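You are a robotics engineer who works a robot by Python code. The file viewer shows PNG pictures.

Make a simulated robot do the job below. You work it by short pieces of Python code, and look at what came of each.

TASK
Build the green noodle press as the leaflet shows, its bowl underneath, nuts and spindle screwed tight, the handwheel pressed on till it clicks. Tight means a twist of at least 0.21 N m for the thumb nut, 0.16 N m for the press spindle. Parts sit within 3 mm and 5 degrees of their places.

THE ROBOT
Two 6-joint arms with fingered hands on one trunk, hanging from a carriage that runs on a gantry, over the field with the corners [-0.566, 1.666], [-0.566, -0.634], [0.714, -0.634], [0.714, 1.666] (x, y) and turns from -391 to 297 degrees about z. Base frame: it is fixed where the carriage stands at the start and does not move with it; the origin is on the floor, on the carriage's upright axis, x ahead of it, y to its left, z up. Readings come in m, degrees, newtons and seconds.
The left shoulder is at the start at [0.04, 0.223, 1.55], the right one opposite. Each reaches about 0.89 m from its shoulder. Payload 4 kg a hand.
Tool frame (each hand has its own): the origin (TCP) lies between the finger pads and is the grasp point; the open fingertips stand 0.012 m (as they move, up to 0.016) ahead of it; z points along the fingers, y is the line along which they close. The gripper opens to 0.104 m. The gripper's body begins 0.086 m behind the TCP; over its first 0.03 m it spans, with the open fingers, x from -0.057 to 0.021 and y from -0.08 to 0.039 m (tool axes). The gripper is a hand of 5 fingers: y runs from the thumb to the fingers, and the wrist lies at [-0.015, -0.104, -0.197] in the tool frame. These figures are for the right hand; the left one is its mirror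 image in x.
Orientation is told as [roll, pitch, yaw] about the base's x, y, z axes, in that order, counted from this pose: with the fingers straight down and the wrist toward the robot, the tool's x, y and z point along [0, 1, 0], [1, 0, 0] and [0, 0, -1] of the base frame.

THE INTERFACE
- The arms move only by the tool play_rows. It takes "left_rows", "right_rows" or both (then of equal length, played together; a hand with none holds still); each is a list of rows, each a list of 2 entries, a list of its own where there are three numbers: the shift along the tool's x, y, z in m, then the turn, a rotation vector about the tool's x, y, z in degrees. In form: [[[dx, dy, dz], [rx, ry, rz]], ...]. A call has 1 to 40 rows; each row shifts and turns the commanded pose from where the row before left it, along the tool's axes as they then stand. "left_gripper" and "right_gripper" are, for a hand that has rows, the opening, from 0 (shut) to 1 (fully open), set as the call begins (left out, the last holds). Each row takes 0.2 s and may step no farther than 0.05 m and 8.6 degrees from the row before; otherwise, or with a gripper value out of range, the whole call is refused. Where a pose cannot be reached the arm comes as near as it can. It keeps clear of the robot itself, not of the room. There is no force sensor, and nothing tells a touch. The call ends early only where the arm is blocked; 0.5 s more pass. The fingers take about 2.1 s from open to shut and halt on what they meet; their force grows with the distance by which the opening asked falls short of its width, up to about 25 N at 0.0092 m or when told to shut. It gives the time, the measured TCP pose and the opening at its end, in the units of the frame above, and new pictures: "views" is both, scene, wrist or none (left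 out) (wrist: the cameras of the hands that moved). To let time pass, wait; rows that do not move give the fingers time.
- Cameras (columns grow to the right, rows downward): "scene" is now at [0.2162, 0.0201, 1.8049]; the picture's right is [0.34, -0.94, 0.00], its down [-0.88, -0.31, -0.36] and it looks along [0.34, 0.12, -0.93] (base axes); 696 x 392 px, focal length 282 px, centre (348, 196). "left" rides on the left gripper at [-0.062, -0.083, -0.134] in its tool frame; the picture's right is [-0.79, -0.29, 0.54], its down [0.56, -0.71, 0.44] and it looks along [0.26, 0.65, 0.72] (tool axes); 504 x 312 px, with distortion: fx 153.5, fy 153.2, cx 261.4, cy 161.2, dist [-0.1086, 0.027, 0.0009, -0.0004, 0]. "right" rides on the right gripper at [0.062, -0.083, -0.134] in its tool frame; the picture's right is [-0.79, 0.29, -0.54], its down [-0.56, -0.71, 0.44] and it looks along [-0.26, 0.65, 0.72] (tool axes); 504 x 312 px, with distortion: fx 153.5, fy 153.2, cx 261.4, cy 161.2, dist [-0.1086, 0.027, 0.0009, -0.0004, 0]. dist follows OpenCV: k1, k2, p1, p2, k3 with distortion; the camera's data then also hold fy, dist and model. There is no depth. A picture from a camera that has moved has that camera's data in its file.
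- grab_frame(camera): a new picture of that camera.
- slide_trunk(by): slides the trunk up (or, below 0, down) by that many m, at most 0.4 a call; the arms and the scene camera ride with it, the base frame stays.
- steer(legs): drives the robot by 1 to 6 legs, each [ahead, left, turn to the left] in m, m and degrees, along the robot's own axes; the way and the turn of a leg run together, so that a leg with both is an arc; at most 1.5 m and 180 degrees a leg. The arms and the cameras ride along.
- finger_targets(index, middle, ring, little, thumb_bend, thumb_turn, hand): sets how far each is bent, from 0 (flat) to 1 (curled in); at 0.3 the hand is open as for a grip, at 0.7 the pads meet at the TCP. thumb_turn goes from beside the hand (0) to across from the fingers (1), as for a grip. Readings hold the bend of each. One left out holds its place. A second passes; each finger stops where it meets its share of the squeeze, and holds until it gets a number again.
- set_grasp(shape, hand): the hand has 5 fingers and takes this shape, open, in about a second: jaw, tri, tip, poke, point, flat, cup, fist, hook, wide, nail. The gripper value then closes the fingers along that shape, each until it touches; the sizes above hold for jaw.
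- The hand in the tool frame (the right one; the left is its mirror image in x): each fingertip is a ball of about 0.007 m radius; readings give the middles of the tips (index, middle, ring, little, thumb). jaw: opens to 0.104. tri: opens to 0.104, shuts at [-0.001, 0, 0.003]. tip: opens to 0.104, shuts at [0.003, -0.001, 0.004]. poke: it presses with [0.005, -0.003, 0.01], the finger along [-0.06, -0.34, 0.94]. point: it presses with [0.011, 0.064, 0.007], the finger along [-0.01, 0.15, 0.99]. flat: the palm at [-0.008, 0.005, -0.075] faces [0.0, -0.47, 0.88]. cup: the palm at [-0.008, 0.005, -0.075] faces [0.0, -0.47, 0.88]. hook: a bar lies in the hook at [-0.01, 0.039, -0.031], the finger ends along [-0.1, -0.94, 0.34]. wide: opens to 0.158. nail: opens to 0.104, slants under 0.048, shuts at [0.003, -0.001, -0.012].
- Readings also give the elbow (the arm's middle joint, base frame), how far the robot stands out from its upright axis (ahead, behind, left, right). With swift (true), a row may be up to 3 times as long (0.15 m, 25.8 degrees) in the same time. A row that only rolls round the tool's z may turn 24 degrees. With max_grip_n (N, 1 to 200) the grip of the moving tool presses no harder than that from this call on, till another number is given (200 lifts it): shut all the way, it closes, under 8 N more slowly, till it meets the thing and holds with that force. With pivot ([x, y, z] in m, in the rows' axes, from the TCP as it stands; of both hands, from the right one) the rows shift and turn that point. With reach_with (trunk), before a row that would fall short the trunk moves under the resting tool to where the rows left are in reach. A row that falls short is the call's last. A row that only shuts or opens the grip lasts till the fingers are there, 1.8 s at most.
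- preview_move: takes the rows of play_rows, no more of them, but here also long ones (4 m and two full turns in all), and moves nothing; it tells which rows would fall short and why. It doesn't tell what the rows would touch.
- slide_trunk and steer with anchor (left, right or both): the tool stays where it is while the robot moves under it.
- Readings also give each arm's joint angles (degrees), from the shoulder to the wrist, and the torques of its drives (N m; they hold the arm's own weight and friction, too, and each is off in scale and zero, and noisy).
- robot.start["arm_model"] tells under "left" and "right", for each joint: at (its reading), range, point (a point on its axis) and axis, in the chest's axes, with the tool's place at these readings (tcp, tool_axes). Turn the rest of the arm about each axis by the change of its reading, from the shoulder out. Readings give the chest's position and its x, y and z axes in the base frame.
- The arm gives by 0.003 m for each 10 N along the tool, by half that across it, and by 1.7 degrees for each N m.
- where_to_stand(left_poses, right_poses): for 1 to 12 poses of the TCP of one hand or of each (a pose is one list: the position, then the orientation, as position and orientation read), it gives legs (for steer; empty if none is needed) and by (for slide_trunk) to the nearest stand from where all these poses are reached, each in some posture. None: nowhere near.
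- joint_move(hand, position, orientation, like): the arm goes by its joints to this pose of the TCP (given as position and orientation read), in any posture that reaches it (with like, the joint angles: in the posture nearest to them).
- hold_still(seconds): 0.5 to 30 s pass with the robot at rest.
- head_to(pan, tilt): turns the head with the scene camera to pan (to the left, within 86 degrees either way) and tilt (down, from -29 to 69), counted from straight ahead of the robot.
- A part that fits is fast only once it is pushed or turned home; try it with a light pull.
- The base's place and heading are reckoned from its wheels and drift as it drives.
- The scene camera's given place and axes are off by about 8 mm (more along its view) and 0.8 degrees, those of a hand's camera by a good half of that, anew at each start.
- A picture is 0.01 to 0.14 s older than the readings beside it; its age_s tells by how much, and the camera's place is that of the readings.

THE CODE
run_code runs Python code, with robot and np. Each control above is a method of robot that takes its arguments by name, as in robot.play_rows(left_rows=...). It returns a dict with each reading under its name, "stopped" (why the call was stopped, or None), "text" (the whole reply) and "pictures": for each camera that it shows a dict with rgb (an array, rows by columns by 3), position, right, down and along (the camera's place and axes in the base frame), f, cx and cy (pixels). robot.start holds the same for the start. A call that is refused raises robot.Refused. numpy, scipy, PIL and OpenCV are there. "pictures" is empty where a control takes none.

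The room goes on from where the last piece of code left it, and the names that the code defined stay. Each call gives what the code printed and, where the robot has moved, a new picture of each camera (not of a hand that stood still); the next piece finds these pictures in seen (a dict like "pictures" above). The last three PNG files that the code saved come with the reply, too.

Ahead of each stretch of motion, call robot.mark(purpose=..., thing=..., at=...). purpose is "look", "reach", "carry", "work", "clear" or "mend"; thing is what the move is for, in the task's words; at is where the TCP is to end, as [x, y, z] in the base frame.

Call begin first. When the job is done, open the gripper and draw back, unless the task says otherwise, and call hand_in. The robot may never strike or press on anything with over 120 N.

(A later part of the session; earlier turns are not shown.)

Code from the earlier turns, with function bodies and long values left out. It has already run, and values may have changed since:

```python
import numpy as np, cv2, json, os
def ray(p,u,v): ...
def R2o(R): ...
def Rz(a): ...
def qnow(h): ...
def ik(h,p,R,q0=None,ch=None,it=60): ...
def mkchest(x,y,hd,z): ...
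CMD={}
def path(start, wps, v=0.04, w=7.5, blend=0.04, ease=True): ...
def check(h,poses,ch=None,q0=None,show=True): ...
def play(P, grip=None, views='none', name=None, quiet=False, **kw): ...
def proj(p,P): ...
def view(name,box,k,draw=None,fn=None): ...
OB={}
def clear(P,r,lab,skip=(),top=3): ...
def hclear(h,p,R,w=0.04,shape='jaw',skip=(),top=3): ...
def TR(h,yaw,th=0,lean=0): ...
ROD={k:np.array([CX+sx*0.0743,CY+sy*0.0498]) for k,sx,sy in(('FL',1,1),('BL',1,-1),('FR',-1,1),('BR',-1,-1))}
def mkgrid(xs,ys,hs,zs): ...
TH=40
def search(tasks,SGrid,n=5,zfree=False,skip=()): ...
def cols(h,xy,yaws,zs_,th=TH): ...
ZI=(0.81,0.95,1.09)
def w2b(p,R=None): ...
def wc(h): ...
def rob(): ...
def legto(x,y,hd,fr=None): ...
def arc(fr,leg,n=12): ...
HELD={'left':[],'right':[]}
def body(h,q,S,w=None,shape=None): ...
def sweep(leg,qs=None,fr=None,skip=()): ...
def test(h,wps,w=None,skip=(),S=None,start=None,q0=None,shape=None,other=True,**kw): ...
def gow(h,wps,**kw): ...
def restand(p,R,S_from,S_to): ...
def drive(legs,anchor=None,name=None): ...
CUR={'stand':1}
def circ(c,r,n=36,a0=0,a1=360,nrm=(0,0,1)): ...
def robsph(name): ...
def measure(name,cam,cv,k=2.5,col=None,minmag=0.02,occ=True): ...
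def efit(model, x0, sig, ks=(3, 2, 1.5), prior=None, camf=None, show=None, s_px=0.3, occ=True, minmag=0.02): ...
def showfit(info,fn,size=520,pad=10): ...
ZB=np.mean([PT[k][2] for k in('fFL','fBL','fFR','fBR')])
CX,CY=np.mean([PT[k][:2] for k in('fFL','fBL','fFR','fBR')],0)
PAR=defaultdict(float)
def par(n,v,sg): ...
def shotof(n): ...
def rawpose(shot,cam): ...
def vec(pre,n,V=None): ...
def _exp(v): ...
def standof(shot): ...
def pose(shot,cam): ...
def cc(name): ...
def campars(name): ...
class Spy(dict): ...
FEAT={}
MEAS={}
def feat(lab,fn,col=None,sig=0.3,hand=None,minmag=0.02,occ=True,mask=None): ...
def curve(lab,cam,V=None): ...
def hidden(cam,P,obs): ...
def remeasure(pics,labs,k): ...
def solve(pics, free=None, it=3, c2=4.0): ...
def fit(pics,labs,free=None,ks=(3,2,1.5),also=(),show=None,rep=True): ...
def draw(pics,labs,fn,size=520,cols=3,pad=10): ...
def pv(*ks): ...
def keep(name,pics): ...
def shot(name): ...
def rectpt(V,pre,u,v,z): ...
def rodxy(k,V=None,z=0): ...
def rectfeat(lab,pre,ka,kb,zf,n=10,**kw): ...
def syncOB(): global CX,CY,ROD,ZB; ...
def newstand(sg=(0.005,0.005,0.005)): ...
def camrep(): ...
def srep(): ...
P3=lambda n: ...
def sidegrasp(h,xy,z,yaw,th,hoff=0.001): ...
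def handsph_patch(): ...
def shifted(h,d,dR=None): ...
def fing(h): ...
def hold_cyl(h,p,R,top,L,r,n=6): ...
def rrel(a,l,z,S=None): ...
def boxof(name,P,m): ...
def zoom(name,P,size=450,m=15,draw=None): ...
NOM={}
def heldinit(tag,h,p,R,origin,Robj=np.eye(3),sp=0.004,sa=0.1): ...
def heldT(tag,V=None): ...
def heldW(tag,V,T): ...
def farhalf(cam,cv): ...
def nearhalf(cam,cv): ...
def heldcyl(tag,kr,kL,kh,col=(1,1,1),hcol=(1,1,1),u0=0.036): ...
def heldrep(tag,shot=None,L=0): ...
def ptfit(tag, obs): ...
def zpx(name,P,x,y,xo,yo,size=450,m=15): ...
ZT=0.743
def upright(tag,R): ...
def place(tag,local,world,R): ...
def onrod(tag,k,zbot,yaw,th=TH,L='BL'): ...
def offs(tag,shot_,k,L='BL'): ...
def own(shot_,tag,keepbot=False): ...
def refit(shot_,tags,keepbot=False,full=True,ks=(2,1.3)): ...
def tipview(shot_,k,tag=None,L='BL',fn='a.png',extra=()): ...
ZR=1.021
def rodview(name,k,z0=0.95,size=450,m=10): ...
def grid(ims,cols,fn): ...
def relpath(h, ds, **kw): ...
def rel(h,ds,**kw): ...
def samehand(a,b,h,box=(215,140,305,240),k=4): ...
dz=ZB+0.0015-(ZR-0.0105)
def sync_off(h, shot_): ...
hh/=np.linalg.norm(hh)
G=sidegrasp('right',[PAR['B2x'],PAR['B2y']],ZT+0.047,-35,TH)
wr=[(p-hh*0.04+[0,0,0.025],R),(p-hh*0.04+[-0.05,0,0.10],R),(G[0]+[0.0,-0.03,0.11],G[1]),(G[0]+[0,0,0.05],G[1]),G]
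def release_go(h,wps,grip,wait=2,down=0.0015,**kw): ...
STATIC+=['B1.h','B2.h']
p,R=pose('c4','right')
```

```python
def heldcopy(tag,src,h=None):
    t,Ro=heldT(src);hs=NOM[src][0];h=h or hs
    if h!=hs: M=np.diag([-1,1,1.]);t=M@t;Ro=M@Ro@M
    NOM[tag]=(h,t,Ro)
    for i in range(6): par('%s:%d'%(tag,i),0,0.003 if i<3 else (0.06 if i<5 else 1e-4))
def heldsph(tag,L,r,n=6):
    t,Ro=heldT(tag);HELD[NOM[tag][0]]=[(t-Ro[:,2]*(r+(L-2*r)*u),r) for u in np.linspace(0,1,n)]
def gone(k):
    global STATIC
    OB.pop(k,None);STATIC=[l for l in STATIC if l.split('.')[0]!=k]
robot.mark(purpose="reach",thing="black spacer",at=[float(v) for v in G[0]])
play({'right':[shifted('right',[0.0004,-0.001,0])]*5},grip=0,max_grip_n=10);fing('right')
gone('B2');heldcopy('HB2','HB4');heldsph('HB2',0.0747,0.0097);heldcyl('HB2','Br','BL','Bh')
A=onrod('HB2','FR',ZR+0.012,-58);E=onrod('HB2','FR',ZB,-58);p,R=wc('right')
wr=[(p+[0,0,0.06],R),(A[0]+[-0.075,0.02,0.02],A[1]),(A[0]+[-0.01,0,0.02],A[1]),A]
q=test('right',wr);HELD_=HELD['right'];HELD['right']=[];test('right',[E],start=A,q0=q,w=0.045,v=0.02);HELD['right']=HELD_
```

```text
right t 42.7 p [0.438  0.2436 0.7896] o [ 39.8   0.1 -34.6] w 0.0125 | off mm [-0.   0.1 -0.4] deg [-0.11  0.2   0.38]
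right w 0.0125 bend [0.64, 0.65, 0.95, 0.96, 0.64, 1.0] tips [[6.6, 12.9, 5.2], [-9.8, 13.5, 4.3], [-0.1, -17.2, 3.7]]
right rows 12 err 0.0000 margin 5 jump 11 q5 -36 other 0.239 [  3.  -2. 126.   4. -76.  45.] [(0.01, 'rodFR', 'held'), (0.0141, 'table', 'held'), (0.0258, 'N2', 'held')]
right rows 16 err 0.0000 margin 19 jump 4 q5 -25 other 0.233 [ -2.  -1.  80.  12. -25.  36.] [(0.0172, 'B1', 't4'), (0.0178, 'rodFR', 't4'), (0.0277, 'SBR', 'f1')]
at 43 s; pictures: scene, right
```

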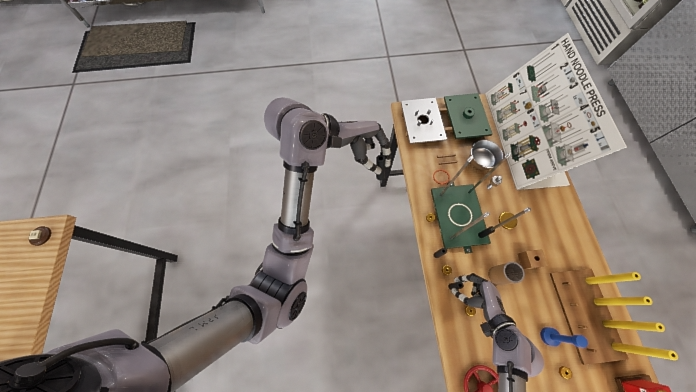

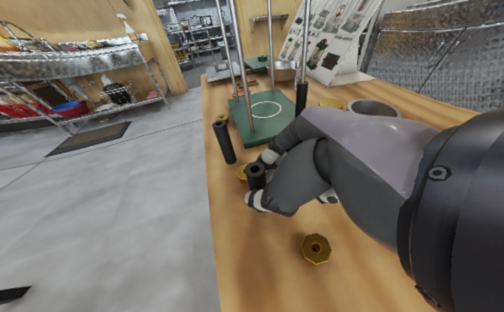

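```python
wr=[(p+[0.003,-0.005,0.06],R),(A[0]+[-0.045,-0.015,0.022],A[1]),(A[0]+[-0.005,0,0.016],A[1]),A]
test('right',wr)
robot.mark(purpose="carry",thing="black spacer",at=[float(v) for v in E[0]])
gow('right',wr,v=0.035);shot('c5');fing('right')
refit('c5',['HB2'],True,full=False,ks=(3,2,1.3));heldrep('HB2');offs('HB2','c5','FR');draw(P3('c5'),[l for l in FEAT if l.startswith('HB2')],'b.png',size=400)
tipview('c5','FR','HB2')
```

```text
right rows 12 err 0.0000 margin 11 jump 10 q5 -36 other 0.239 [  3.  -2. 126.   4. -76.  45.] [(0.01, 'rodFR', 'held'), (0.0132, 'table', 'held'), (0.0249, 'N2', 'held')]
right t 45.8 p [0.5805 0.2118 1.0841] o [ 39.3  -1.6 -57.8] w 0.0099 | off mm [-1.9 -0.9 -1.1] deg [0.24 0.31 0.17]
right w 0.0099 bend [0.66, 0.66, 1.0, 1.0, 0.65, 1.0] tips [[6.6, 10.6, 4.9], [-10.1, 12.8, 3.8], [0.4, -14.3, 2.5]]
c5_s 451 med 0.12 jit [ 0.2  0.5 -0.3] [-0.02  0.02 -0.01]
c5_l 364 med 0.17 jit [-1.4 -0.9 -0.4] [ 0.05 -0.02 -0.02]
c5_r 265 med 0.16 jit [ 0.5 -0.9  0.6] [0.14 0.06 0.09]
HB2 d [-2.2 -1.9  2.4] rot [ 0.78 -3.4   0.  ] sd [0.31 0.2  0.37] [0.2  0.24 0.01]
HB2 FR bottom-tip mm [-1.77 -3.44 13.89] tilt deg [-2.05  2.2 ]
at 46 s; pictures: scene, right, b.png, a.png
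```

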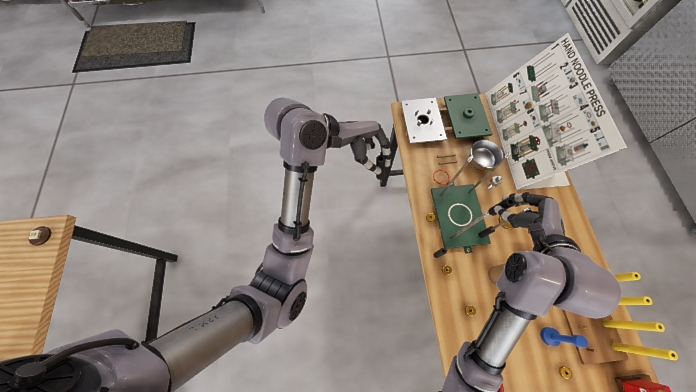

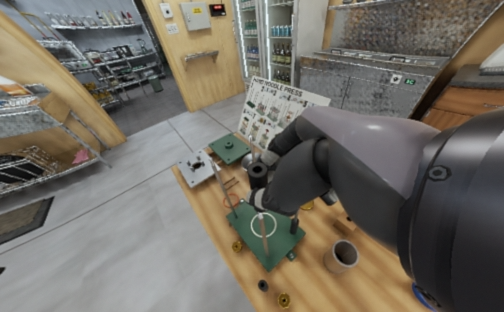

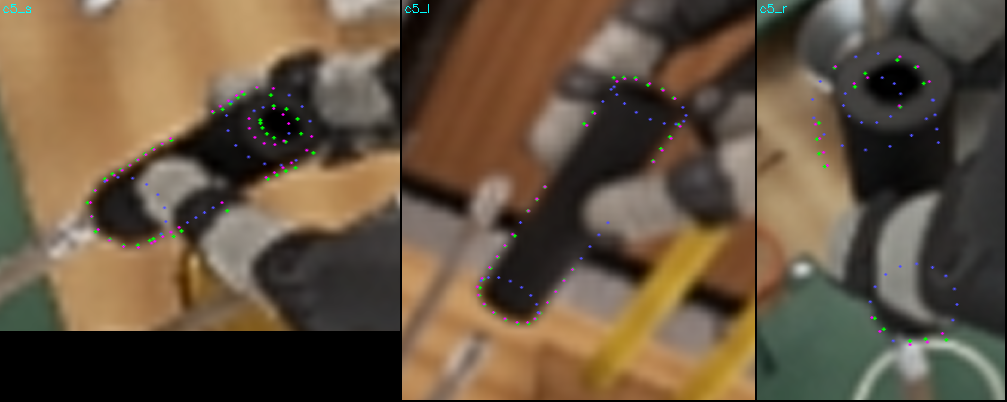

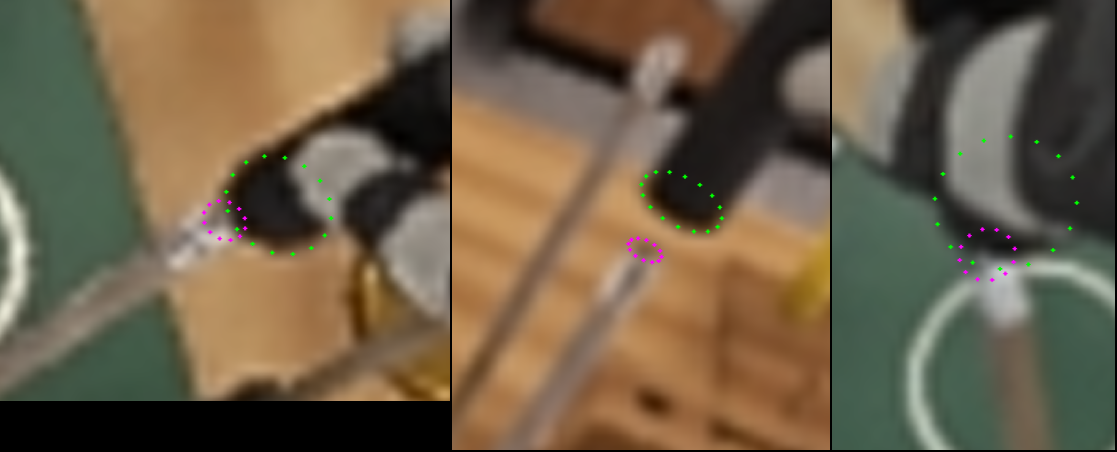

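```python
def findhole(name,o,z,r_in=0.003,r_out=0.0072,rng=7):
    cam=cc(name);g=cam['rgb'].astype(np.float32).mean(2)
    a=np.vstack([proj(cam,circ(o,r_in,8,nrm=z)[0]),proj(cam,o)]);b=proj(cam,circ(o,r_out,16,nrm=z)[0]);best=None
    sh=np.array([(i,j) for i in np.arange(-rng,rng+.1,.25) for j in np.arange(-rng,rng+.1,.25)])
    f=lambda P:cv2.remap(g,(P[None,:,0]+sh[:,None,0]).astype(np.float32),(P[None,:,1]+sh[:,None,1]).astype(np.float32),cv2.INTER_LINEAR)
    A_,B_=f(a),f(b);sc=np.percentile(B_,15,axis=1)-A_.mean(1)-0.5*B_.std(1);i=sc.argmax();return proj(cam,o)[0]+sh[i]
def seedtop(tag,shot_,**kw):
    h=NOM[tag][0];n=shot_+'_'+h[0];o,R=heldW(tag,PAR,pose(shot_,h));uv=findhole(n,o,R[:,2],**kw);o0,r=ray(cc(n),*uv)
    X=o0+r*((o-o0)@R[:,2])/(r@R[:,2]);d=(pose(shot_,h)[1]@NOM[tag][2]).T@(X-o)
    for i in range(3): PAR['%s:%d'%(tag,i)]+=d[i]
    return uv,d
for i in range(6): PAR['HB2:%d'%i]=0;PAR['j:c5:right:%d'%i]=0
print(seedtop('HB2','c5'))
refit('c5',['HB2'],True,full=False,ks=(2,1.5,1.2));heldrep('HB2');offs('HB2','c5','FR');draw(P3('c5'),[l for l in FEAT if l.startswith('HB2')],'b.png',size=400)
tipview('c5','FR','HB2')
```

```text
(array([256.8299, 169.0057]), array([ 0.0042, -0.0029, -0.    ]))
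c5_s 456 med 0.12 jit [-0.1  0.1 -0.2] [-0.    0.01  0.  ]
c5_l 357 med 0.17 jit [-0.9 -0.7  0.1] [ 0.06  0.05 -0.03]
c5_r 281 med 0.16 jit [ 0.7 -0.  -0.6] [-0.04  0.01  0.08]
HB2 d [ 1.6 -4.2  3.4] rot [ 2.24 -0.93 -0.  ] sd [0.29 0.16 0.34] [0.17 0.19 0.01]
HB2 FR bottom-tip mm [-1.64 -3.37 13.6 ] tilt deg [-2.09 -0.49]
at 46 s; pictures: b.png, a.png
```

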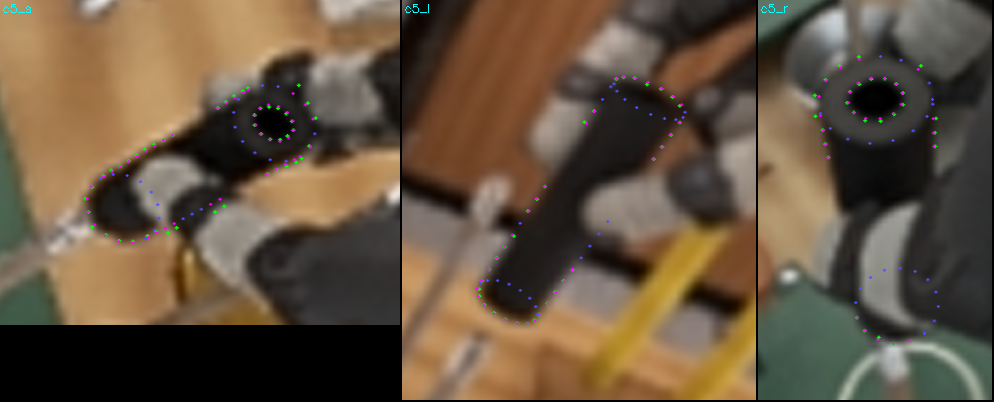

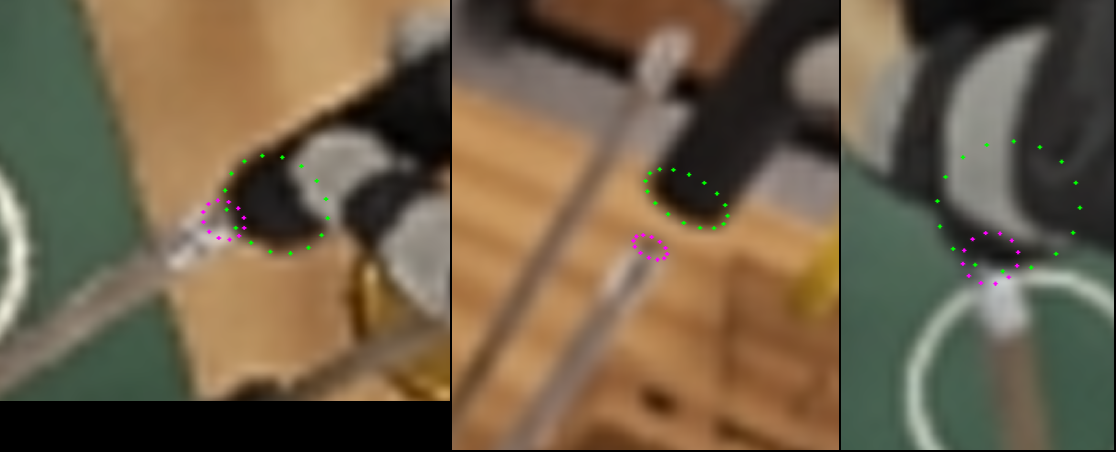

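```python
def corrected(tag,shot_,local,world,yawfix=None):
    # commanded pose that brings the held part upright with its point 'local' at 'world'
    h=NOM[tag][0];p,R=pose(shot_,h);R1=R if yawfix is None else Rz(yawfix)@R
    p2,R2=place(tag,local,world,R1);c_,C_=wc(h);return c_+(p2-p),R2@R.T@C_
def lift(P,dz): return (P[0]+[0,0,dz],P[1])
T=corrected('HB2','c5',[0,0,-PAR['BL']],rodxy('FR',z=ZR))
gow('right',[lift(T,0.006),lift(T,-0.010)],v=0.005,blend=0);shot('c6');fing('right')
refit('c6',[],full=False);offs('HB2','c6','FR')
def moved(a,b,tag):
    h=NOM[tag][0];o,R=heldW(tag,PAR,pose(a,h));u=findhole(a+'_'+h[0],o,R[:,2],rng=10);o,R=heldW(tag,PAR,pose(b,h));v=findhole(b+'_'+h[0],o,R[:,2],rng=10);print('bore moved px',v-u)
moved('c5','c6','HB2');tipview('c6','FR','HB2')
```

```text
right t 47.4 p [0.5868 0.216  1.0686] o [ 37.7  -1.8 -57.7] w 0.0102 | off mm [ 0.9 -0.4  6.9] deg [-0.29 -0.53  0.22]
right w 0.0102 bend [0.66, 0.67, 1.0, 1.0, 0.65, 1.0] tips [[6.0, 12.6, 5.2], [-9.9, 11.6, 3.4], [1.7, -14.5, 3.2]]
c6_s 408 med 0.11 jit [ 0.1  0.2 -0.2] [ 0.01 -0.   -0.  ]
c6_l 324 med 0.20 jit [-0.7 -1.2 -0. ] [ 0.04 -0.02  0.01]
c6_r 251 med 0.14 jit [ 0.6 -0.2 -0.9] [0.01 0.06 0.04]
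HB2 FR bottom-tip mm [ 3.31 -0.63 -2.04] tilt deg [-0.76  0.42]
bore moved px [-1.   -2.25]
at 47 s; pictures: scene, right, a.png
```

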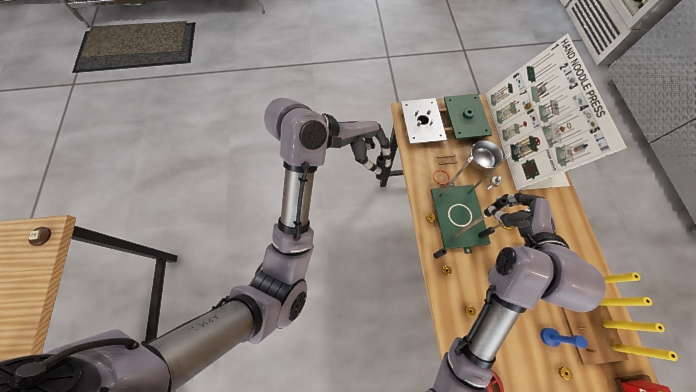

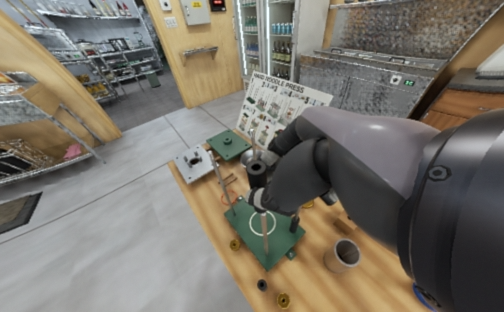

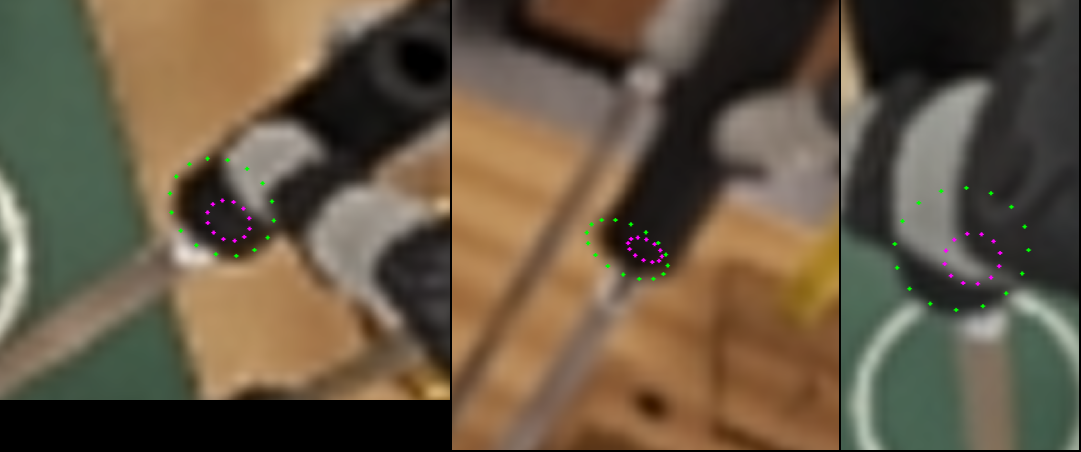

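```python
robot.mark(purpose="mend",thing="black spacer",at=[float(v) for v in lift(T,0.005)[0]])
rel('right',[[-0.0015,0,0.015]],v=0.006);shot('c7');fing('right')
def remodel(tag):
    # the part moved in the hand: forget its old measurements
    for k in [k for k in MEAS if k[1].startswith(tag+'.')]: MEAS.pop(k)
remodel('HB2');seedtop('HB2','c7')
refit('c7',['HB2'],True,full=False,ks=(2,1.5,1.2));heldrep('HB2');offs('HB2','c7','FR');draw(P3('c7'),[l for l in FEAT if l.startswith('HB2')],'b.png',size=400)
tipview('c7','FR','HB2')
```

```text
right t 48.5 p [0.5839 0.2159 1.0775] o [ 37.4  -1.3 -57.7] w 0.0098 | off mm [-0.5 -0.5  0.8] deg [-0.02 -0.01  0.21]
right w 0.0098 bend [0.66, 0.66, 1.0, 1.0, 0.65, 1.0] tips [[6.5, 11.4, 3.8], [-9.6, 11.9, 3.6], [0.4, -14.5, 2.8]]
c7_s 454 med 0.11 jit [ 0.   0.2 -0.2] [ 0.   -0.01 -0.  ]
c7_l 358 med 0.19 jit [-0.5 -0.5  0. ] [0.11 0.02 0.03]
c7_r 277 med 0.13 jit [-0.   0.5 -1. ] [-0.04  0.07  0.06]
HB2 d [ 1.8 -4.5  3.4] rot [ 2.81 -0.23 -0.  ] sd [0.29 0.16 0.34] [0.16 0.19 0.01]
HB2 FR bottom-tip mm [-0.3   1.6   7.08] tilt deg [-0.3  -0.64]
at 49 s; pictures: scene, right, b.png, a.png
```

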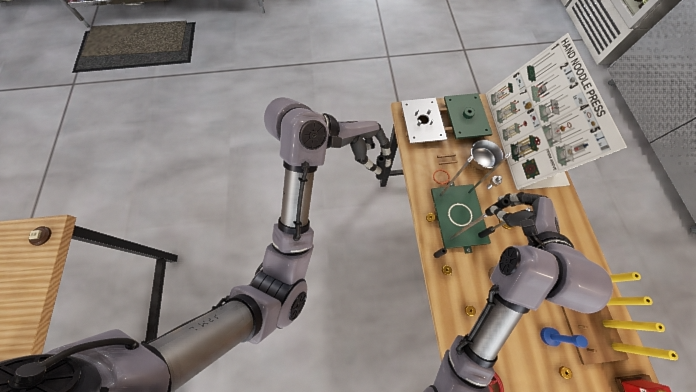

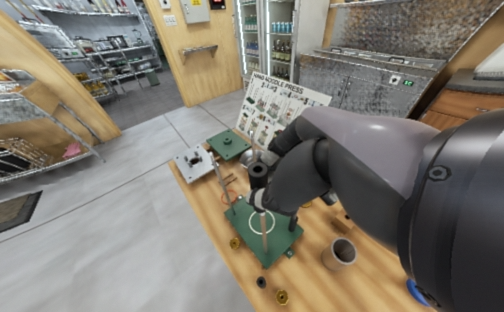

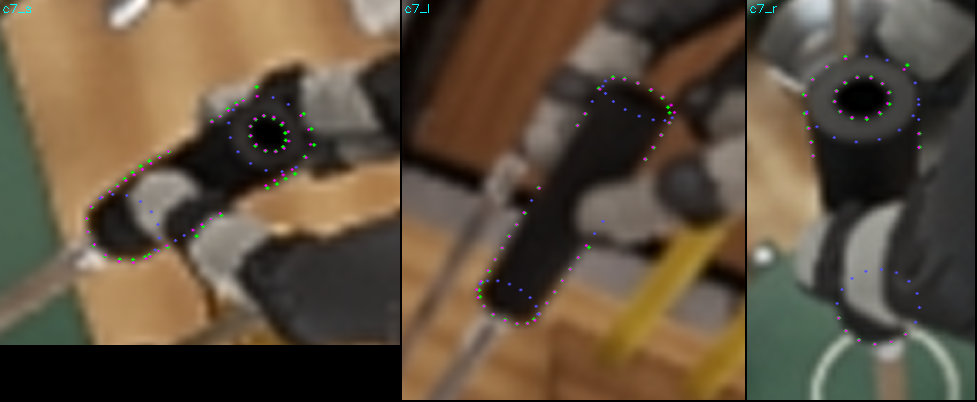

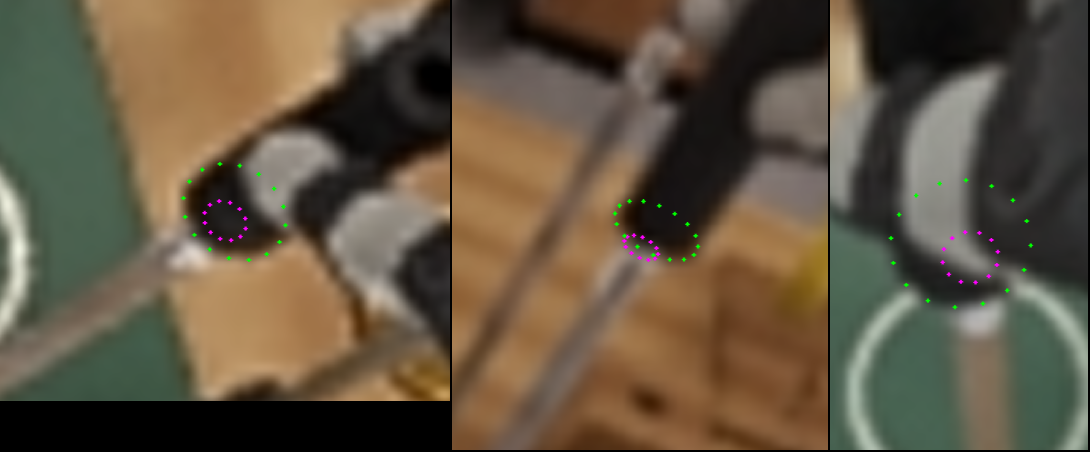

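```python
rel('right',[[0.0002,-0.0014,-0.002],[0.0002,-0.0014,-0.014]],v=0.004,blend=0);shot('c8');fing('right')
refit('c8',[],full=False);offs('HB2','c8','FR');moved('c7','c8','HB2');tipview('c8','FR','HB2')
```

```text
right t 49.7 p [0.5827 0.2136 1.0635] o [ 37.3  -1.3 -57.6] w 0.0098 | off mm [-1.9 -1.4  0.8] deg [-0.08  0.07  0.31]
right w 0.0098 bend [0.66, 0.66, 1.0, 1.0, 0.65, 1.0] tips [[6.5, 11.4, 3.8], [-9.6, 11.9, 3.6], [0.4, -14.5, 2.8]]
c8_s 412 med 0.11 jit [ 0.1  0.1 -0.1] [-0. -0. -0.]
c8_l 315 med 0.21 jit [-0.4 -0.4 -0.3] [0.07 0.06 0.04]
c8_r 249 med 0.16 jit [ 0.7  0.9 -0.5] [0.02 0.03 0.04]
HB2 FR bottom-tip mm [-0.52 -0.75 -7.12] tilt deg [-0.31 -0.68]
bore moved px [0.25 0.  ]
at 50 s; pictures: scene, right, a.png
```

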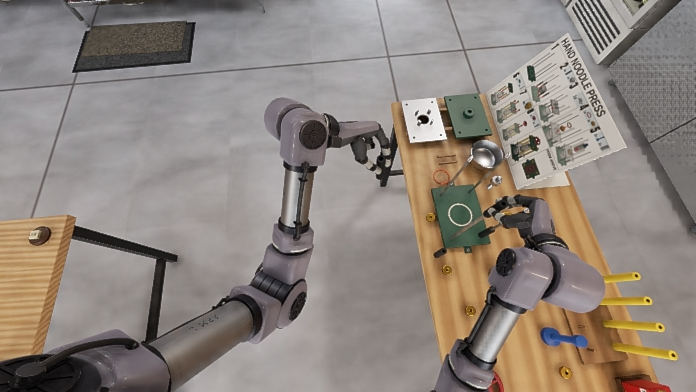

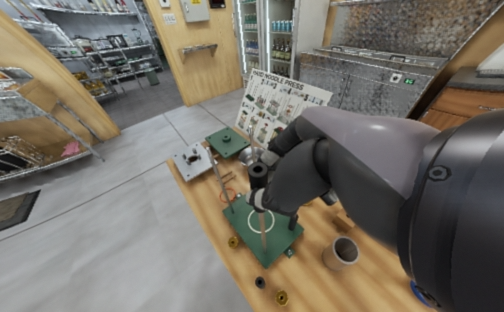

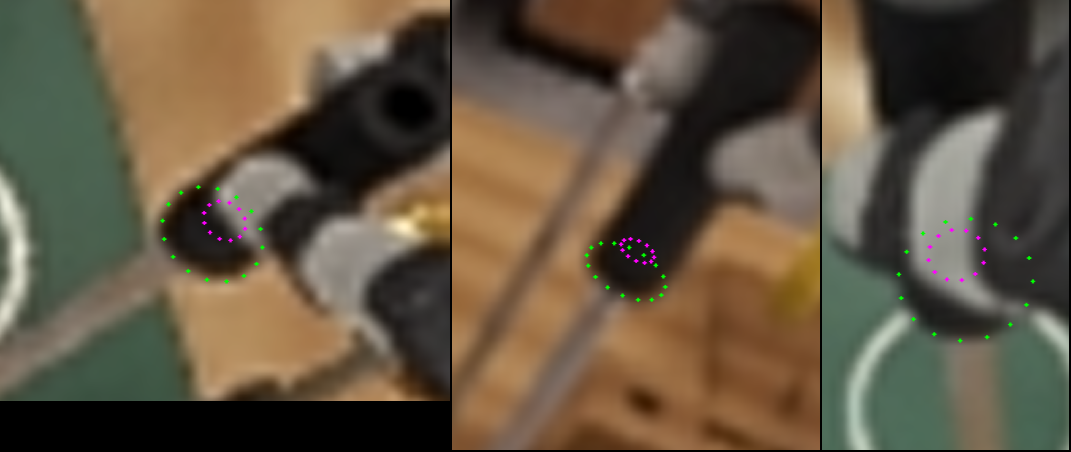

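```python
robot.mark(purpose="carry",thing="black spacer",at=[float(v) for v in E[0]])
T=corrected('HB2','c8',[0,0,-PAR['BL']],rodxy('FR',z=ZR));T=(T[0]+[-0.0002,-0.0002,0],T[1])
gow('right',[lift(T,-0.03),lift(T,ZB+0.0015-ZR)],v=0.018,blend=0);shot('c9');fing('right')
refit('c9',[],full=False);offs('HB2','c9','FR');moved('c8','c9','HB2');print(ZB-ZR)
OB['SFR']=('c',*rodxy('FR')[:2],0.0097,ZB,ZB+0.0747)
B1=[PAR['B1x'],PAR['B1y']]
for y in(-60,-45,-30,-15,0,30,60): print(y,hclear('left',*sidegrasp('left',B1,ZT+0.047,y,TH),0.04,'tri',skip=('B1',),top=2))
_=search({'B1':cols('left',B1,(-45,-30,-15,0,30),(0.79,0.95)),'BL':cols('left',ROD['BL'],(-90,),ZI,43),'FL':cols('left',ROD['FL'],(-105,-90,-75,-45,-15),ZI)},mkgrid(np.arange(0.15,0.56,0.05),np.arange(0.4,0.86,0.05),[-60,-70,-80,-90,-100,-110],[1.3,1.35,1.4]),8)
```

```text
right t 53.3 p [0.5838 0.2158 0.8082] o [ 37.   -1.7 -57.6] w 0.012 | off mm [-1.3 -0.4  1. ] deg [ 0.11 -0.19  0.31]
right w 0.012 bend [0.68, 0.66, 1.0, 1.0, 0.64, 1.0] tips [[5.9, 10.1, 4.5], [-9.7, 13.4, 3.7], [0.4, -14.5, 2.8]]
c9_s 483 med 0.11 jit [ 0.   0.1 -0.2] [ 0.01 -0.01 -0.  ]
c9_l 292 med 0.18 jit [-0.5 -1.2 -0.5] [0.15 0.01 0.02]
c9_r 246 med 0.30 jit [ 0.9  0.6 -0. ] [ 0.09 -0.11  0.04]
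HB2 FR bottom-tip mm [   1.24    1.07 -262.03] tilt deg [-0.43 -0.23]
bore moved px [ 2.5 10. ]
-0.26406774843834147
-60 [(0.0096, 'SFR', 'f0'), (0.015, 'base', 't1')]
-45 [(0.0159, 'SFR', 'f0'), (0.0172, 'base', 't1')]
-30 [(0.0209, 'base', 't1'), (0.024, 'SFR', 't0')]
-15 [(0.0241, 'table', 'f3'), (0.0249, 'N2', 't4')]
0 [(0.0222, 'N2', 't4'), (0.0249, 'table', 'f3')]
30 [(0.0217, 'N2', 't4'), (0.0259, 'table', 'f3')]
60 [(0.0241, 'table', 'f3'), (0.0278, 'N2', 't4')]
[   0.35    0.75 -100.      1.3 ] 10.1 [('B1', -45, 11), ('BL', -90, 20), ('FL', -15, 10)]
[   0.45    0.8  -110.      1.35] 9.3 [('B1', -45, 9), ('BL', -90, 16), ('FL', -15, 16)]
[  0.3    0.65 -90.     1.35] 7.2 [('B1', -45, 9), ('BL', -90, 7), ('FL', -105, 28)]
[  0.3    0.55 -80.     1.4 ] 6.9 [('B1', -45, 6), ('BL', -90, 11), ('FL', -105, 33)]
[   0.45    0.8  -110.      1.3 ] 6.7 [('B1', -45, 6), ('BL', -90, 37), ('FL', -15, 7)]
[   0.45    0.75 -110.      1.4 ] 6.0 [('B1', -45, 6), ('BL', -90, 13), ('FL', -15, 13)]
[  0.3    0.45 -70.     1.4 ] 5.0 [('B1', -45, 4), ('BL', -90, 33), ('FL', -105, 30)]
[  0.25   0.55 -80.     1.35] 4.9 [('B1', -30, 4), ('BL', -90, 17), ('FL', -105, 33)]
{'B1': 33, 'BL': 41, 'FL': 43}
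at 53 s; pictures: scene, right
```

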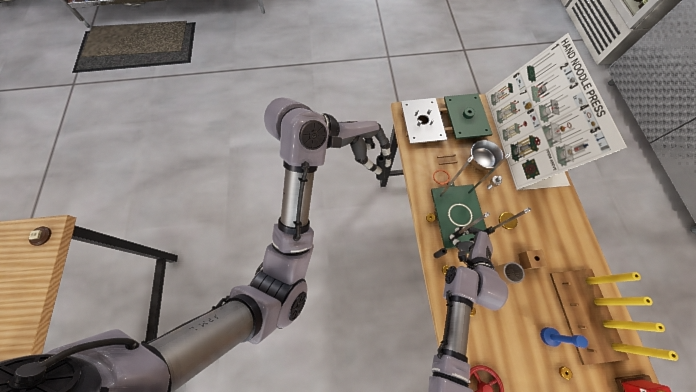

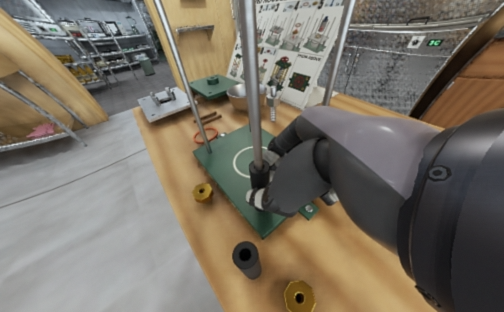

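```python
print('A2');_=search({'B1':cols('left',B1,(-45,-30,-15,0,15),(0.79,0.95)),'FL':cols('left',ROD['FL'],(-90,-75,-60,-45,-30,-15),ZI)},mkgrid(np.arange(0.1,0.51,0.05),np.arange(0.4,0.86,0.05),[-40,-50,-60,-70,-80,-90,-100],[1.4]),8)
for y in(-115,-108,-102,-96,-90,-80):
    R=TR('left',y);print(y,'bowl in',hclear('left',np.array([CX,CY,ZB+0.032])-R@[0.005,0,0],R,0.125,'wide',skip=('base','table')))
for y in(-180,-165,-150,-135,-120,-105,-90,-75,-60):
    R=TR('left',y);print(y,'bowl pick',hclear('left',np.array([.855,.0335,ZT+0.032])-R@[0.005,0,0],R,0.135,'wide',skip=('bowl','table'),top=2))
V_=lambda xy,yaws,zs_:('left',{y:[([*xy,z],TR('left',y)) for z in zs_] for y in yaws})
print('D');_=search({'BL':cols('left',ROD['BL'],(-90,),ZI,43),'bowlP':V_([.855,.0335],(-135,-120,-105),(0.775,0.9)),'bowlI':V_([CX-0.005,CY],(-103,),(0.79,0.9)),'steelP':V_([PAR['tx'],PAR['ty']],(-90,),(0.77,0.9)),'steelI':V_([CX,CY],(-90,),(0.84,0.95,1.05))},mkgrid(np.arange(0.35,0.71,0.05),np.arange(0.5,0.86,0.05),[-80,-90,-100,-110,-120,-130],[1.3,1.35,1.4,1.45]),8)
```

```text
A2
[  0.1   0.4 -40.    1.4] 26.3 [('B1', -45, 26), ('FL', -30, 26)]
[  0.1    0.45 -50.     1.4 ] 24.7 [('B1', -45, 24), ('FL', -30, 27)]
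[  0.15   0.55 -60.     1.4 ] 24.4 [('B1', -45, 24), ('FL', -45, 29)]
[  0.15   0.5  -50.     1.4 ] 23.0 [('B1', -45, 23), ('FL', -30, 25)]
[  0.1   0.5 -50.    1.4] 21.9 [('B1', -45, 29), ('FL', -30, 21)]
[  0.1   0.5 -60.    1.4] 21.7 [('B1', -45, 24), ('FL', -30, 21)]
[  0.1   0.4 -50.    1.4] 21.3 [('B1', -45, 21), ('FL', -30, 28)]
[  0.1    0.45 -60.     1.4 ] 21.0 [('B1', -45, 20), ('FL', -45, 28)]
{'B1': 29, 'FL': 35}
-115 bowl in [(-0.0044, 'rodFL', 'wrist'), (0.0136, 'SBR', 'f0'), (0.0191, 'rodBR', 'f0')]
-108 bowl in [(0.0043, 'rodFL', 'wrist'), (0.021, 'SBR', 'f0'), (0.0266, 'rodBR', 'f0')]
-102 bowl in [(0.0118, 'rodFL', 'wrist'), (0.0248, 'rodBL', 'f3'), (0.0278, 'SBR', 'f0')]
-96 bowl in [(0.0175, 'rodFL', 'wrist'), (0.0199, 'rodBL', 'f3'), (0.0241, 'rodFR', 'cam')]
-90 bowl in [(0.0149, 'rodBL', 'f3'), (0.0153, 'rodFR', 'cam'), (0.0219, 'rodFL', 'palm')]
-80 bowl in [(0.0021, 'rodBL', 't3'), (0.0033, 'rodFR', 'cam'), (0.0248, 'rodFL', 'palm')]
-180 bowl pick [(0.0068, 'green', 't4'), (0.0097, 'spindle', 't1')]
-165 bowl pick [(0.0085, 'spindle', 't0'), (0.0104, 'green', 't4')]
-150 bowl pick [(0.0183, 'spindle', 't0'), (0.0188, 'green', 't4')]
-135 bowl pick [(0.0233, 'leaf', 't3'), (0.0316, 'green', 't4')]
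-120 bowl pick [(0.0202, 'leaf', 't2'), (0.0479, 'green', 't4')]
-105 bowl pick [(0.0195, 'leaf', 't2'), (0.0553, 'rodBL', 'cam')]
-90 bowl pick [(0.0212, 'leaf', 't1'), (0.0264, 'rodBL', 'cam')]
-75 bowl pick [(0.0064, 'rodBL', 'cam'), (0.0212, 'leaf', 't0')]
-60 bowl pick [(0.0145, 'rodBL', 'cam'), (0.0215, 'green', 't2')]
D
[  0.35   0.6  -90.     1.35] 8.3 [('BL', -90, 33), ('bowlP', -105, 15), ('bowlI', -103, 10), ('steelP', -90, 17), ('steelI', -90, 8)]
[   0.5     0.65 -100.      1.4 ] 8.1 [('BL', -90, 23), ('bowlP', -105, 25), ('bowlI', -103, 8), ('steelP', -90, 8), ('steelI', -90, 8)]
[   0.5     0.7  -100.      1.35] 8.1 [('BL', -90, 28), ('bowlP', -105, 21), ('bowlI', -103, 8), ('steelP', -90, 11), ('steelI', -90, 12)]
[   0.5     0.75 -100.      1.3 ] 8.0 [('BL', -90, 37), ('bowlP', -105, 8), ('bowlI', -103, 7), ('steelP', -90, 25), ('steelI', -90, 9)]
[  0.4    0.6  -90.     1.35] 7.9 [('BL', -90, 25), ('bowlP', -105, 31), ('bowlI', -103, 10), ('steelP', -90, 12), ('steelI', -90, 7)]
[   0.45    0.7  -100.      1.35] 6.6 [('BL', -90, 32), ('bowlP', -105, 6), ('bowlI', -103, 8), ('steelP', -90, 8), ('steelI', -90, 12)]
[   0.55    0.75 -100.      1.3 ] 6.3 [('BL', -90, 34), ('bowlP', -105, 18), ('bowlI', -103, 7), ('steelP', -90, 33), ('steelI', -90, 6)]
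[   0.6    0.7 -110.     1.4] 5.7 [('BL', -90, 22), ('bowlP', -105, 27), ('bowlI', -103, 5), ('steelP', -90, 10), ('steelI', -90, 6)]
{'BL': 41, 'bowlP': 47, 'bowlI': 12, 'steelP': 44, 'steelI': 34}
at 53 s; pictures: none, as the robot has not moved
```

```python
HELD['right']=[]
p,R=wc('right');hh=R[:,2].copy();hh[2]=0;hh/=np.linalg.norm(hh)
OBSR=(np.array([0.40,0.115,1.07]),TR('right',-55,TH))
wr=[(p-hh*0.045+[0,0,0.03],R),(p-hh*0.09+[0,0,0.14],R),OBSR]
qr=test('right',wr,w=0.044,skip=('SFR',))
SA=np.array([0.15,0.53,-55,rob()[3]]);leg=legto(*SA[:3]);print(leg)
q=qr
for S in arc(rob(),leg,6): q,e=ik('right',*OBSR,q,mkchest(*S));print(q.round(0),round(e,4),clear(*body('right',q,S),top=1),clear(*body('left',qnow('left'),S),top=1))
heldsph('HB3',0.0747,0.0097)
st_=restand(*wc('left'),rob(),SA);print(st_[0],R2o(st_[1]))
A=onrod('HB3','FL',ZR+0.008,-38);E=onrod('HB3','FL',ZB,-38)
q=test('left',[lift(A,0.02),A],S=SA,start=st_,other=False);HELD_=HELD['left'];HELD['left']=[];q=test('left',[E],S=SA,start=A,q0=q,w=0.045,v=0.02);HELD['left']=HELD_
```

```text
right rows 10 err 0.0440 margin 18 jump 46 q5 -17 other 0.265 [-48.  77. 119. -17. -17. 138.] [(0.0174, 'rodFR', 't0'), (0.0209, 'B1', 't4'), (0.0256, 'barrel', 'f3')]
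[0.01950548318152186, -0.12290991856297108, -29.0]
[-48.  77. 119. -17. -17. 138.] 0.044 [(0.1372, 'rodBR', 't0')] [(0.238, 'rodFL', 'held')]
[-51.  95. 119. -39. -20. 172.] 0.0046 [(0.1656, 'rodBR', 't0')] [(0.1778, 'rodFL', 'held')]
[-60. 126. 116. -53. -34. 172.] 0.196 [(0.176, 'rodBR', 't0')] [(0.112, 'rodFR', 'held')]
[-62. 147. 114. -50. -41. 172.] 0.2617 [(0.1782, 'rodBR', 't0')] [(0.0525, 'rodFR', 'held')]
[-63. 147. 115. -44. -42. 172.] 0.2457 [(0.1797, 'plunger', 't4')] [(0.0566, 'rodFR', 'held')]
[-63. 147. 116. -38. -44. 172.] 0.2657 [(0.1741, 'plunger', 't4')] [(0.0762, 'rodBR', 'f3')]
[0.485  0.1466 1.1096] [-40.3     0.4   -75.018]
left rows 9 err 0.0000 margin 15 jump 6 q5 -72 other 0.269 [ 17.  22. 105.  37. -72.  38.] [(0.006, 'rodFL', 'held'), (0.0454, 'rodFR', 'held'), (0.0589, 'rodBR', 'held')]
left rows 15 err 0.0000 margin 36 jump 6 q5 -36 other 0.383 [ 20.  13.  55.  52. -36.  -2.] [(0.0188, 'rodFL', 't4'), (0.0302, 'base', 't1'), (0.0399, 'oring', 't1')]
at 53 s; pictures: none, as the robot has not moved
```

```python
PARK=(rrel(0.53,-0.14,1.09),TR('right',rob()[2]-5,TH))
wr=[(p-hh*0.045+[0,0,0.03],R),(p-hh*0.05+[0,0,0.28],R),PARK]
qr=test('right',wr,w=0.044,skip=('SFR',))
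q=qnow('left')
for S in arc(rob(),leg,6): q,e=ik('left',*wc('left'),q,mkchest(*S));print(q.round(0),round(e,4),clear(*body('left',q,S),top=1),clear(*body('right',qr,S,0.044),top=1))
q=test('left',[lift(A,0.02),A],S=SA,q0=q)
```

```text
right rows 13 err 0.0000 margin 15 jump 8 q5 -29 other 0.165 [ 12.  -3. 119.  25. -86.  27.] [(0.0173, 'rodFR', 't0'), (0.0207, 'B1', 't4'), (0.0261, 'SBR', 'f1')]
[  20.  -11.  114.   33. -101.   12.] 0.0 [(0.2414, 'rodFL', 't0')] [(0.0539, 'rodFR', 'f3')]
[ 15.   5. 121.  46. -95.  22.] 0.0 [(0.2414, 'rodFL', 't0')] [(0.0529, 'rodFR', 't1')]
[  7.  26. 126.  58. -81.  32.] 0.0 [(0.2414, 'rodFL', 't0')] [(0.058, 'rodBR', 't1')]
[ -9.  56. 129.  69. -52.  41.] 0.0 [(0.2414, 'rodFL', 't0')] [(0.1016, 'rodBR', 't0')]
[-31.  92. 129.  84. -12.  44.] 0.0754 [(0.2074, 'rodFR', 'held')] [(0.171, 'rodBR', 't0')]
[-37. 106.  99. 164. -21. -47.] 0.163 [(0.2027, 'rodFL', 'f0')] [(0.2011, 'plunger', 'f3')]
left rows 8 err 0.1882 margin 0 jump 49 q5 -2 other 0.493 [-63. 147. 106. 139.  37.  49.] [(0.0428, 'rodFL', 'held'), (0.1341, 'rodBL', 'held'), (0.1457, 'rodFR', 'held')]
at 53 s; pictures: none, as the robot has not moved
```

```python
preL=restand(*lift(A,0.03),SA,rob());ql=test('left',[preL]);sweep(leg,{'left':ql,'right':qr})
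p0=shifted('right',[0,0,-0.0015]);PR=[p0]*3+path(p0,[w2b(*x) for x in wr],0.035,7.5,0.04);PL=path(CMD['left'],[w2b(*preL)],0.025,7.5)
robot.mark(purpose="clear",thing="black spacer",at=[float(v) for v in PARK[0]])
play({'right':PR,'left':[CMD['left']]*4+PL},grip={'right':0.42})
robot.mark(purpose="carry",thing="black spacer",at=[float(v) for v in E[0]])
drive([leg]);newstand();shot('d0')
def register(shot_,ks=(3,2,1.3)):
    fit(P3(shot_),STATIC,free=lambda k:k.startswith('s:%d:'%CUR['stand']) or k.startswith('j:'+shot_+':'),ks=ks);srep()
register('d0');offs('HB3','d0','FL');moved('b3','d0','HB3');tipview('d0','FL','HB3')
```

```text
left rows 8 err 0.0000 margin 15 jump 6 q5 -75 other 0.271 [ 19.  23. 107.  37. -75.  40.] [(0.2521, 'rodFL', 't0'), (0.277, 'rodFR', 'held'), (0.3472, 'rodBL', 't0')]
sweep left [(0.036, 'rodFL', 'held'), (0.0966, 'rodBL', 'held'), (0.1429, 'rodFR', 'held')]
sweep right [(0.0485, 'rodFR', 'f3'), (0.0557, 'rodBR', 'f3'), (0.1106, 'rodFL', 't1')]
right t 57.8 p [0.6285 0.2786 1.0909] o [ 40.    0.3 -30.9] w 0.0446 | off mm [-1.   0.7  0.9] deg [0.15 0.26 0.08]
left t 57.8 p [0.8801 0.6417 1.1084] o [-37.2  -0.4  -8.9] w 0.0093 | off mm [ 1.5 -1.3 -0.1] deg [-0.13 -0.28  0.08]
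left t 59.9 p [0.7379 0.221  1.1077] o [-37.1  -0.3 -37.1] w 0.0099 | off mm [0. 0. 0.] deg [0. 0. 0.]
right t 59.9 p [0.3445 0.0183 1.0905] o [ 40.    0.2 -59.1] w 0.0446 | off mm [0. 0. 0.] deg [0. 0. 0.]
robot [0.1467, 0.5336, -54.3] stand 4 []
d0_s 384 med 0.11 jit [-0.1  0.2  0.3] [ 0.   -0.02  0.  ]
d0_l 289 med 0.14 jit [-0.1 -0.   0.6] [-0.02  0.01 -0.03]
d0_r 392 med 0.20 jit [ 0.2 -0.4 -0.7] [ 0.03 -0.04  0.02]
stand 4 [-0.4 -0.2] -0.012
HB3 FL bottom-tip mm [ 2.93  6.88 37.8 ] tilt deg [-0.11  0.18]
bore moved px [-2.   0.5]
at 60 s; pictures: scene, right, left, a.png
```

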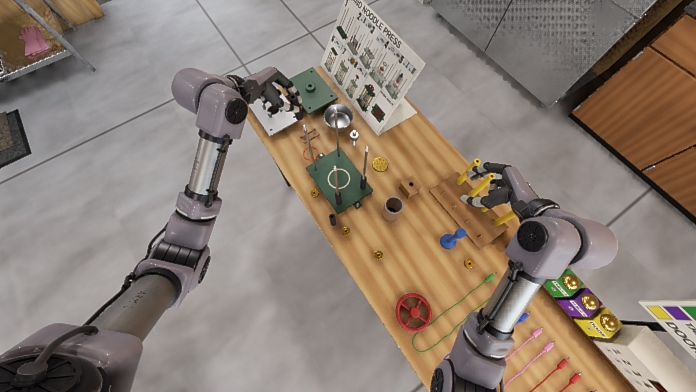

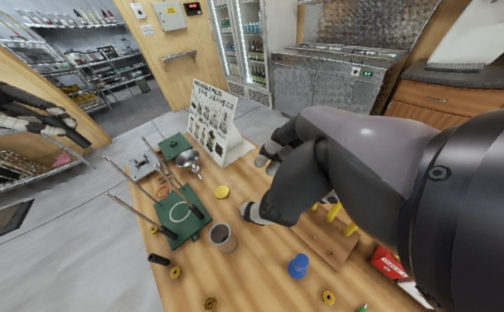

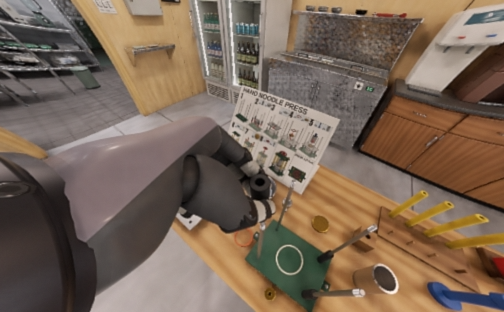

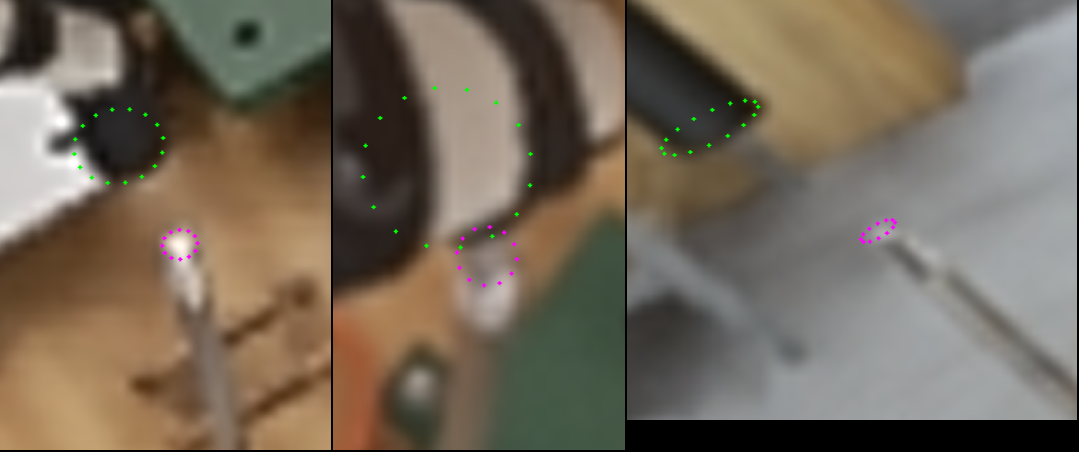

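```python
def rebase(tag):
    t,Ro=heldT(tag);NOM[tag]=(NOM[tag][0],t,Ro)
    for i in range(6): PAR['%s:%d'%(tag,i)]=0
    remodel(tag)
def look(shot_,tag,k,keepbot=False,seed=True,L='BL',show=True):
    shot(shot_);rebase(tag)
    if seed: seedtop(tag,shot_)
    labs=refit(shot_,[tag],keepbot,full=False,ks=(2,1.5,1.2));heldrep(tag);d,R=offs(tag,shot_,k,L)
    if show: draw(P3(shot_),labs,'b.png',size=380);tipview(shot_,k,tag,L)
    return d
rebase('HB3');seedtop('HB3','d0');refit('d0',['HB3'],full=False,ks=(2,1.5,1.2));heldrep('HB3');offs('HB3','d0','FL')
T=corrected('HB3','d0',[0,0,-PAR['BL']],rodxy('FL',z=ZR))
gow('left',[lift(T,0.02),lift(T,0.007)],v=0.012,blend=0.005)
look('d1','HB3','FL');fing('left')
```

```text
d0_s 419 med 0.11 jit [-0.1  0.1  0.2] [ 0.01 -0.02 -0.  ]
d0_l 313 med 0.14 jit [0.  0.1 0.3] [-0.05  0.04 -0.03]
d0_r 419 med 0.19 jit [ 0.2 -0.4 -0.5] [ 0.03 -0.03  0.01]
HB3 d [ 1.6 -0.1 -0.3] rot [-0.94  2.05 -0.  ] sd [0.1  0.25 0.32] [0.22 0.34 0.01]
HB3 FL bottom-tip mm [ 2.69  5.28 37.22] tilt deg [1.29 1.99]
left t 61.0 p [0.7341 0.2151 1.0774] o [-34.7  -0.1 -37.4] w 0.0099 | off mm [ 0.   1.1 -0.1] deg [ 0.04  0.   -0.29]
d1_s 420 med 0.12 jit [-0.2  0.1  0.2] [ 0.   -0.02 -0.01]
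d1_l 282 med 0.14 jit [ 0.2 -0.9  1. ] [-0.09  0.03  0.09]
d1_r 423 med 0.18 jit [ 0.1 -0.5 -0.5] [ 0.06 -0.03  0.01]
HB3 d [-0.  -0.1  0. ] rot [-0.01  0.14 -0.  ] sd [0.1  0.24 0.31] [0.23 0.31 0.01]
HB3 FL bottom-tip mm [-0.03 -0.06  7.46] tilt deg [0.05 0.05]
left w 0.0099 bend [0.68, 0.67, 1.0, 1.0, 0.64, 1.0] tips [[-5.9, 9.7, 3.7], [10.2, 10.2, 3.0], [0.1, -15.7, 3.0]]
at 61 s; pictures: scene, left, b.png, a.png
```

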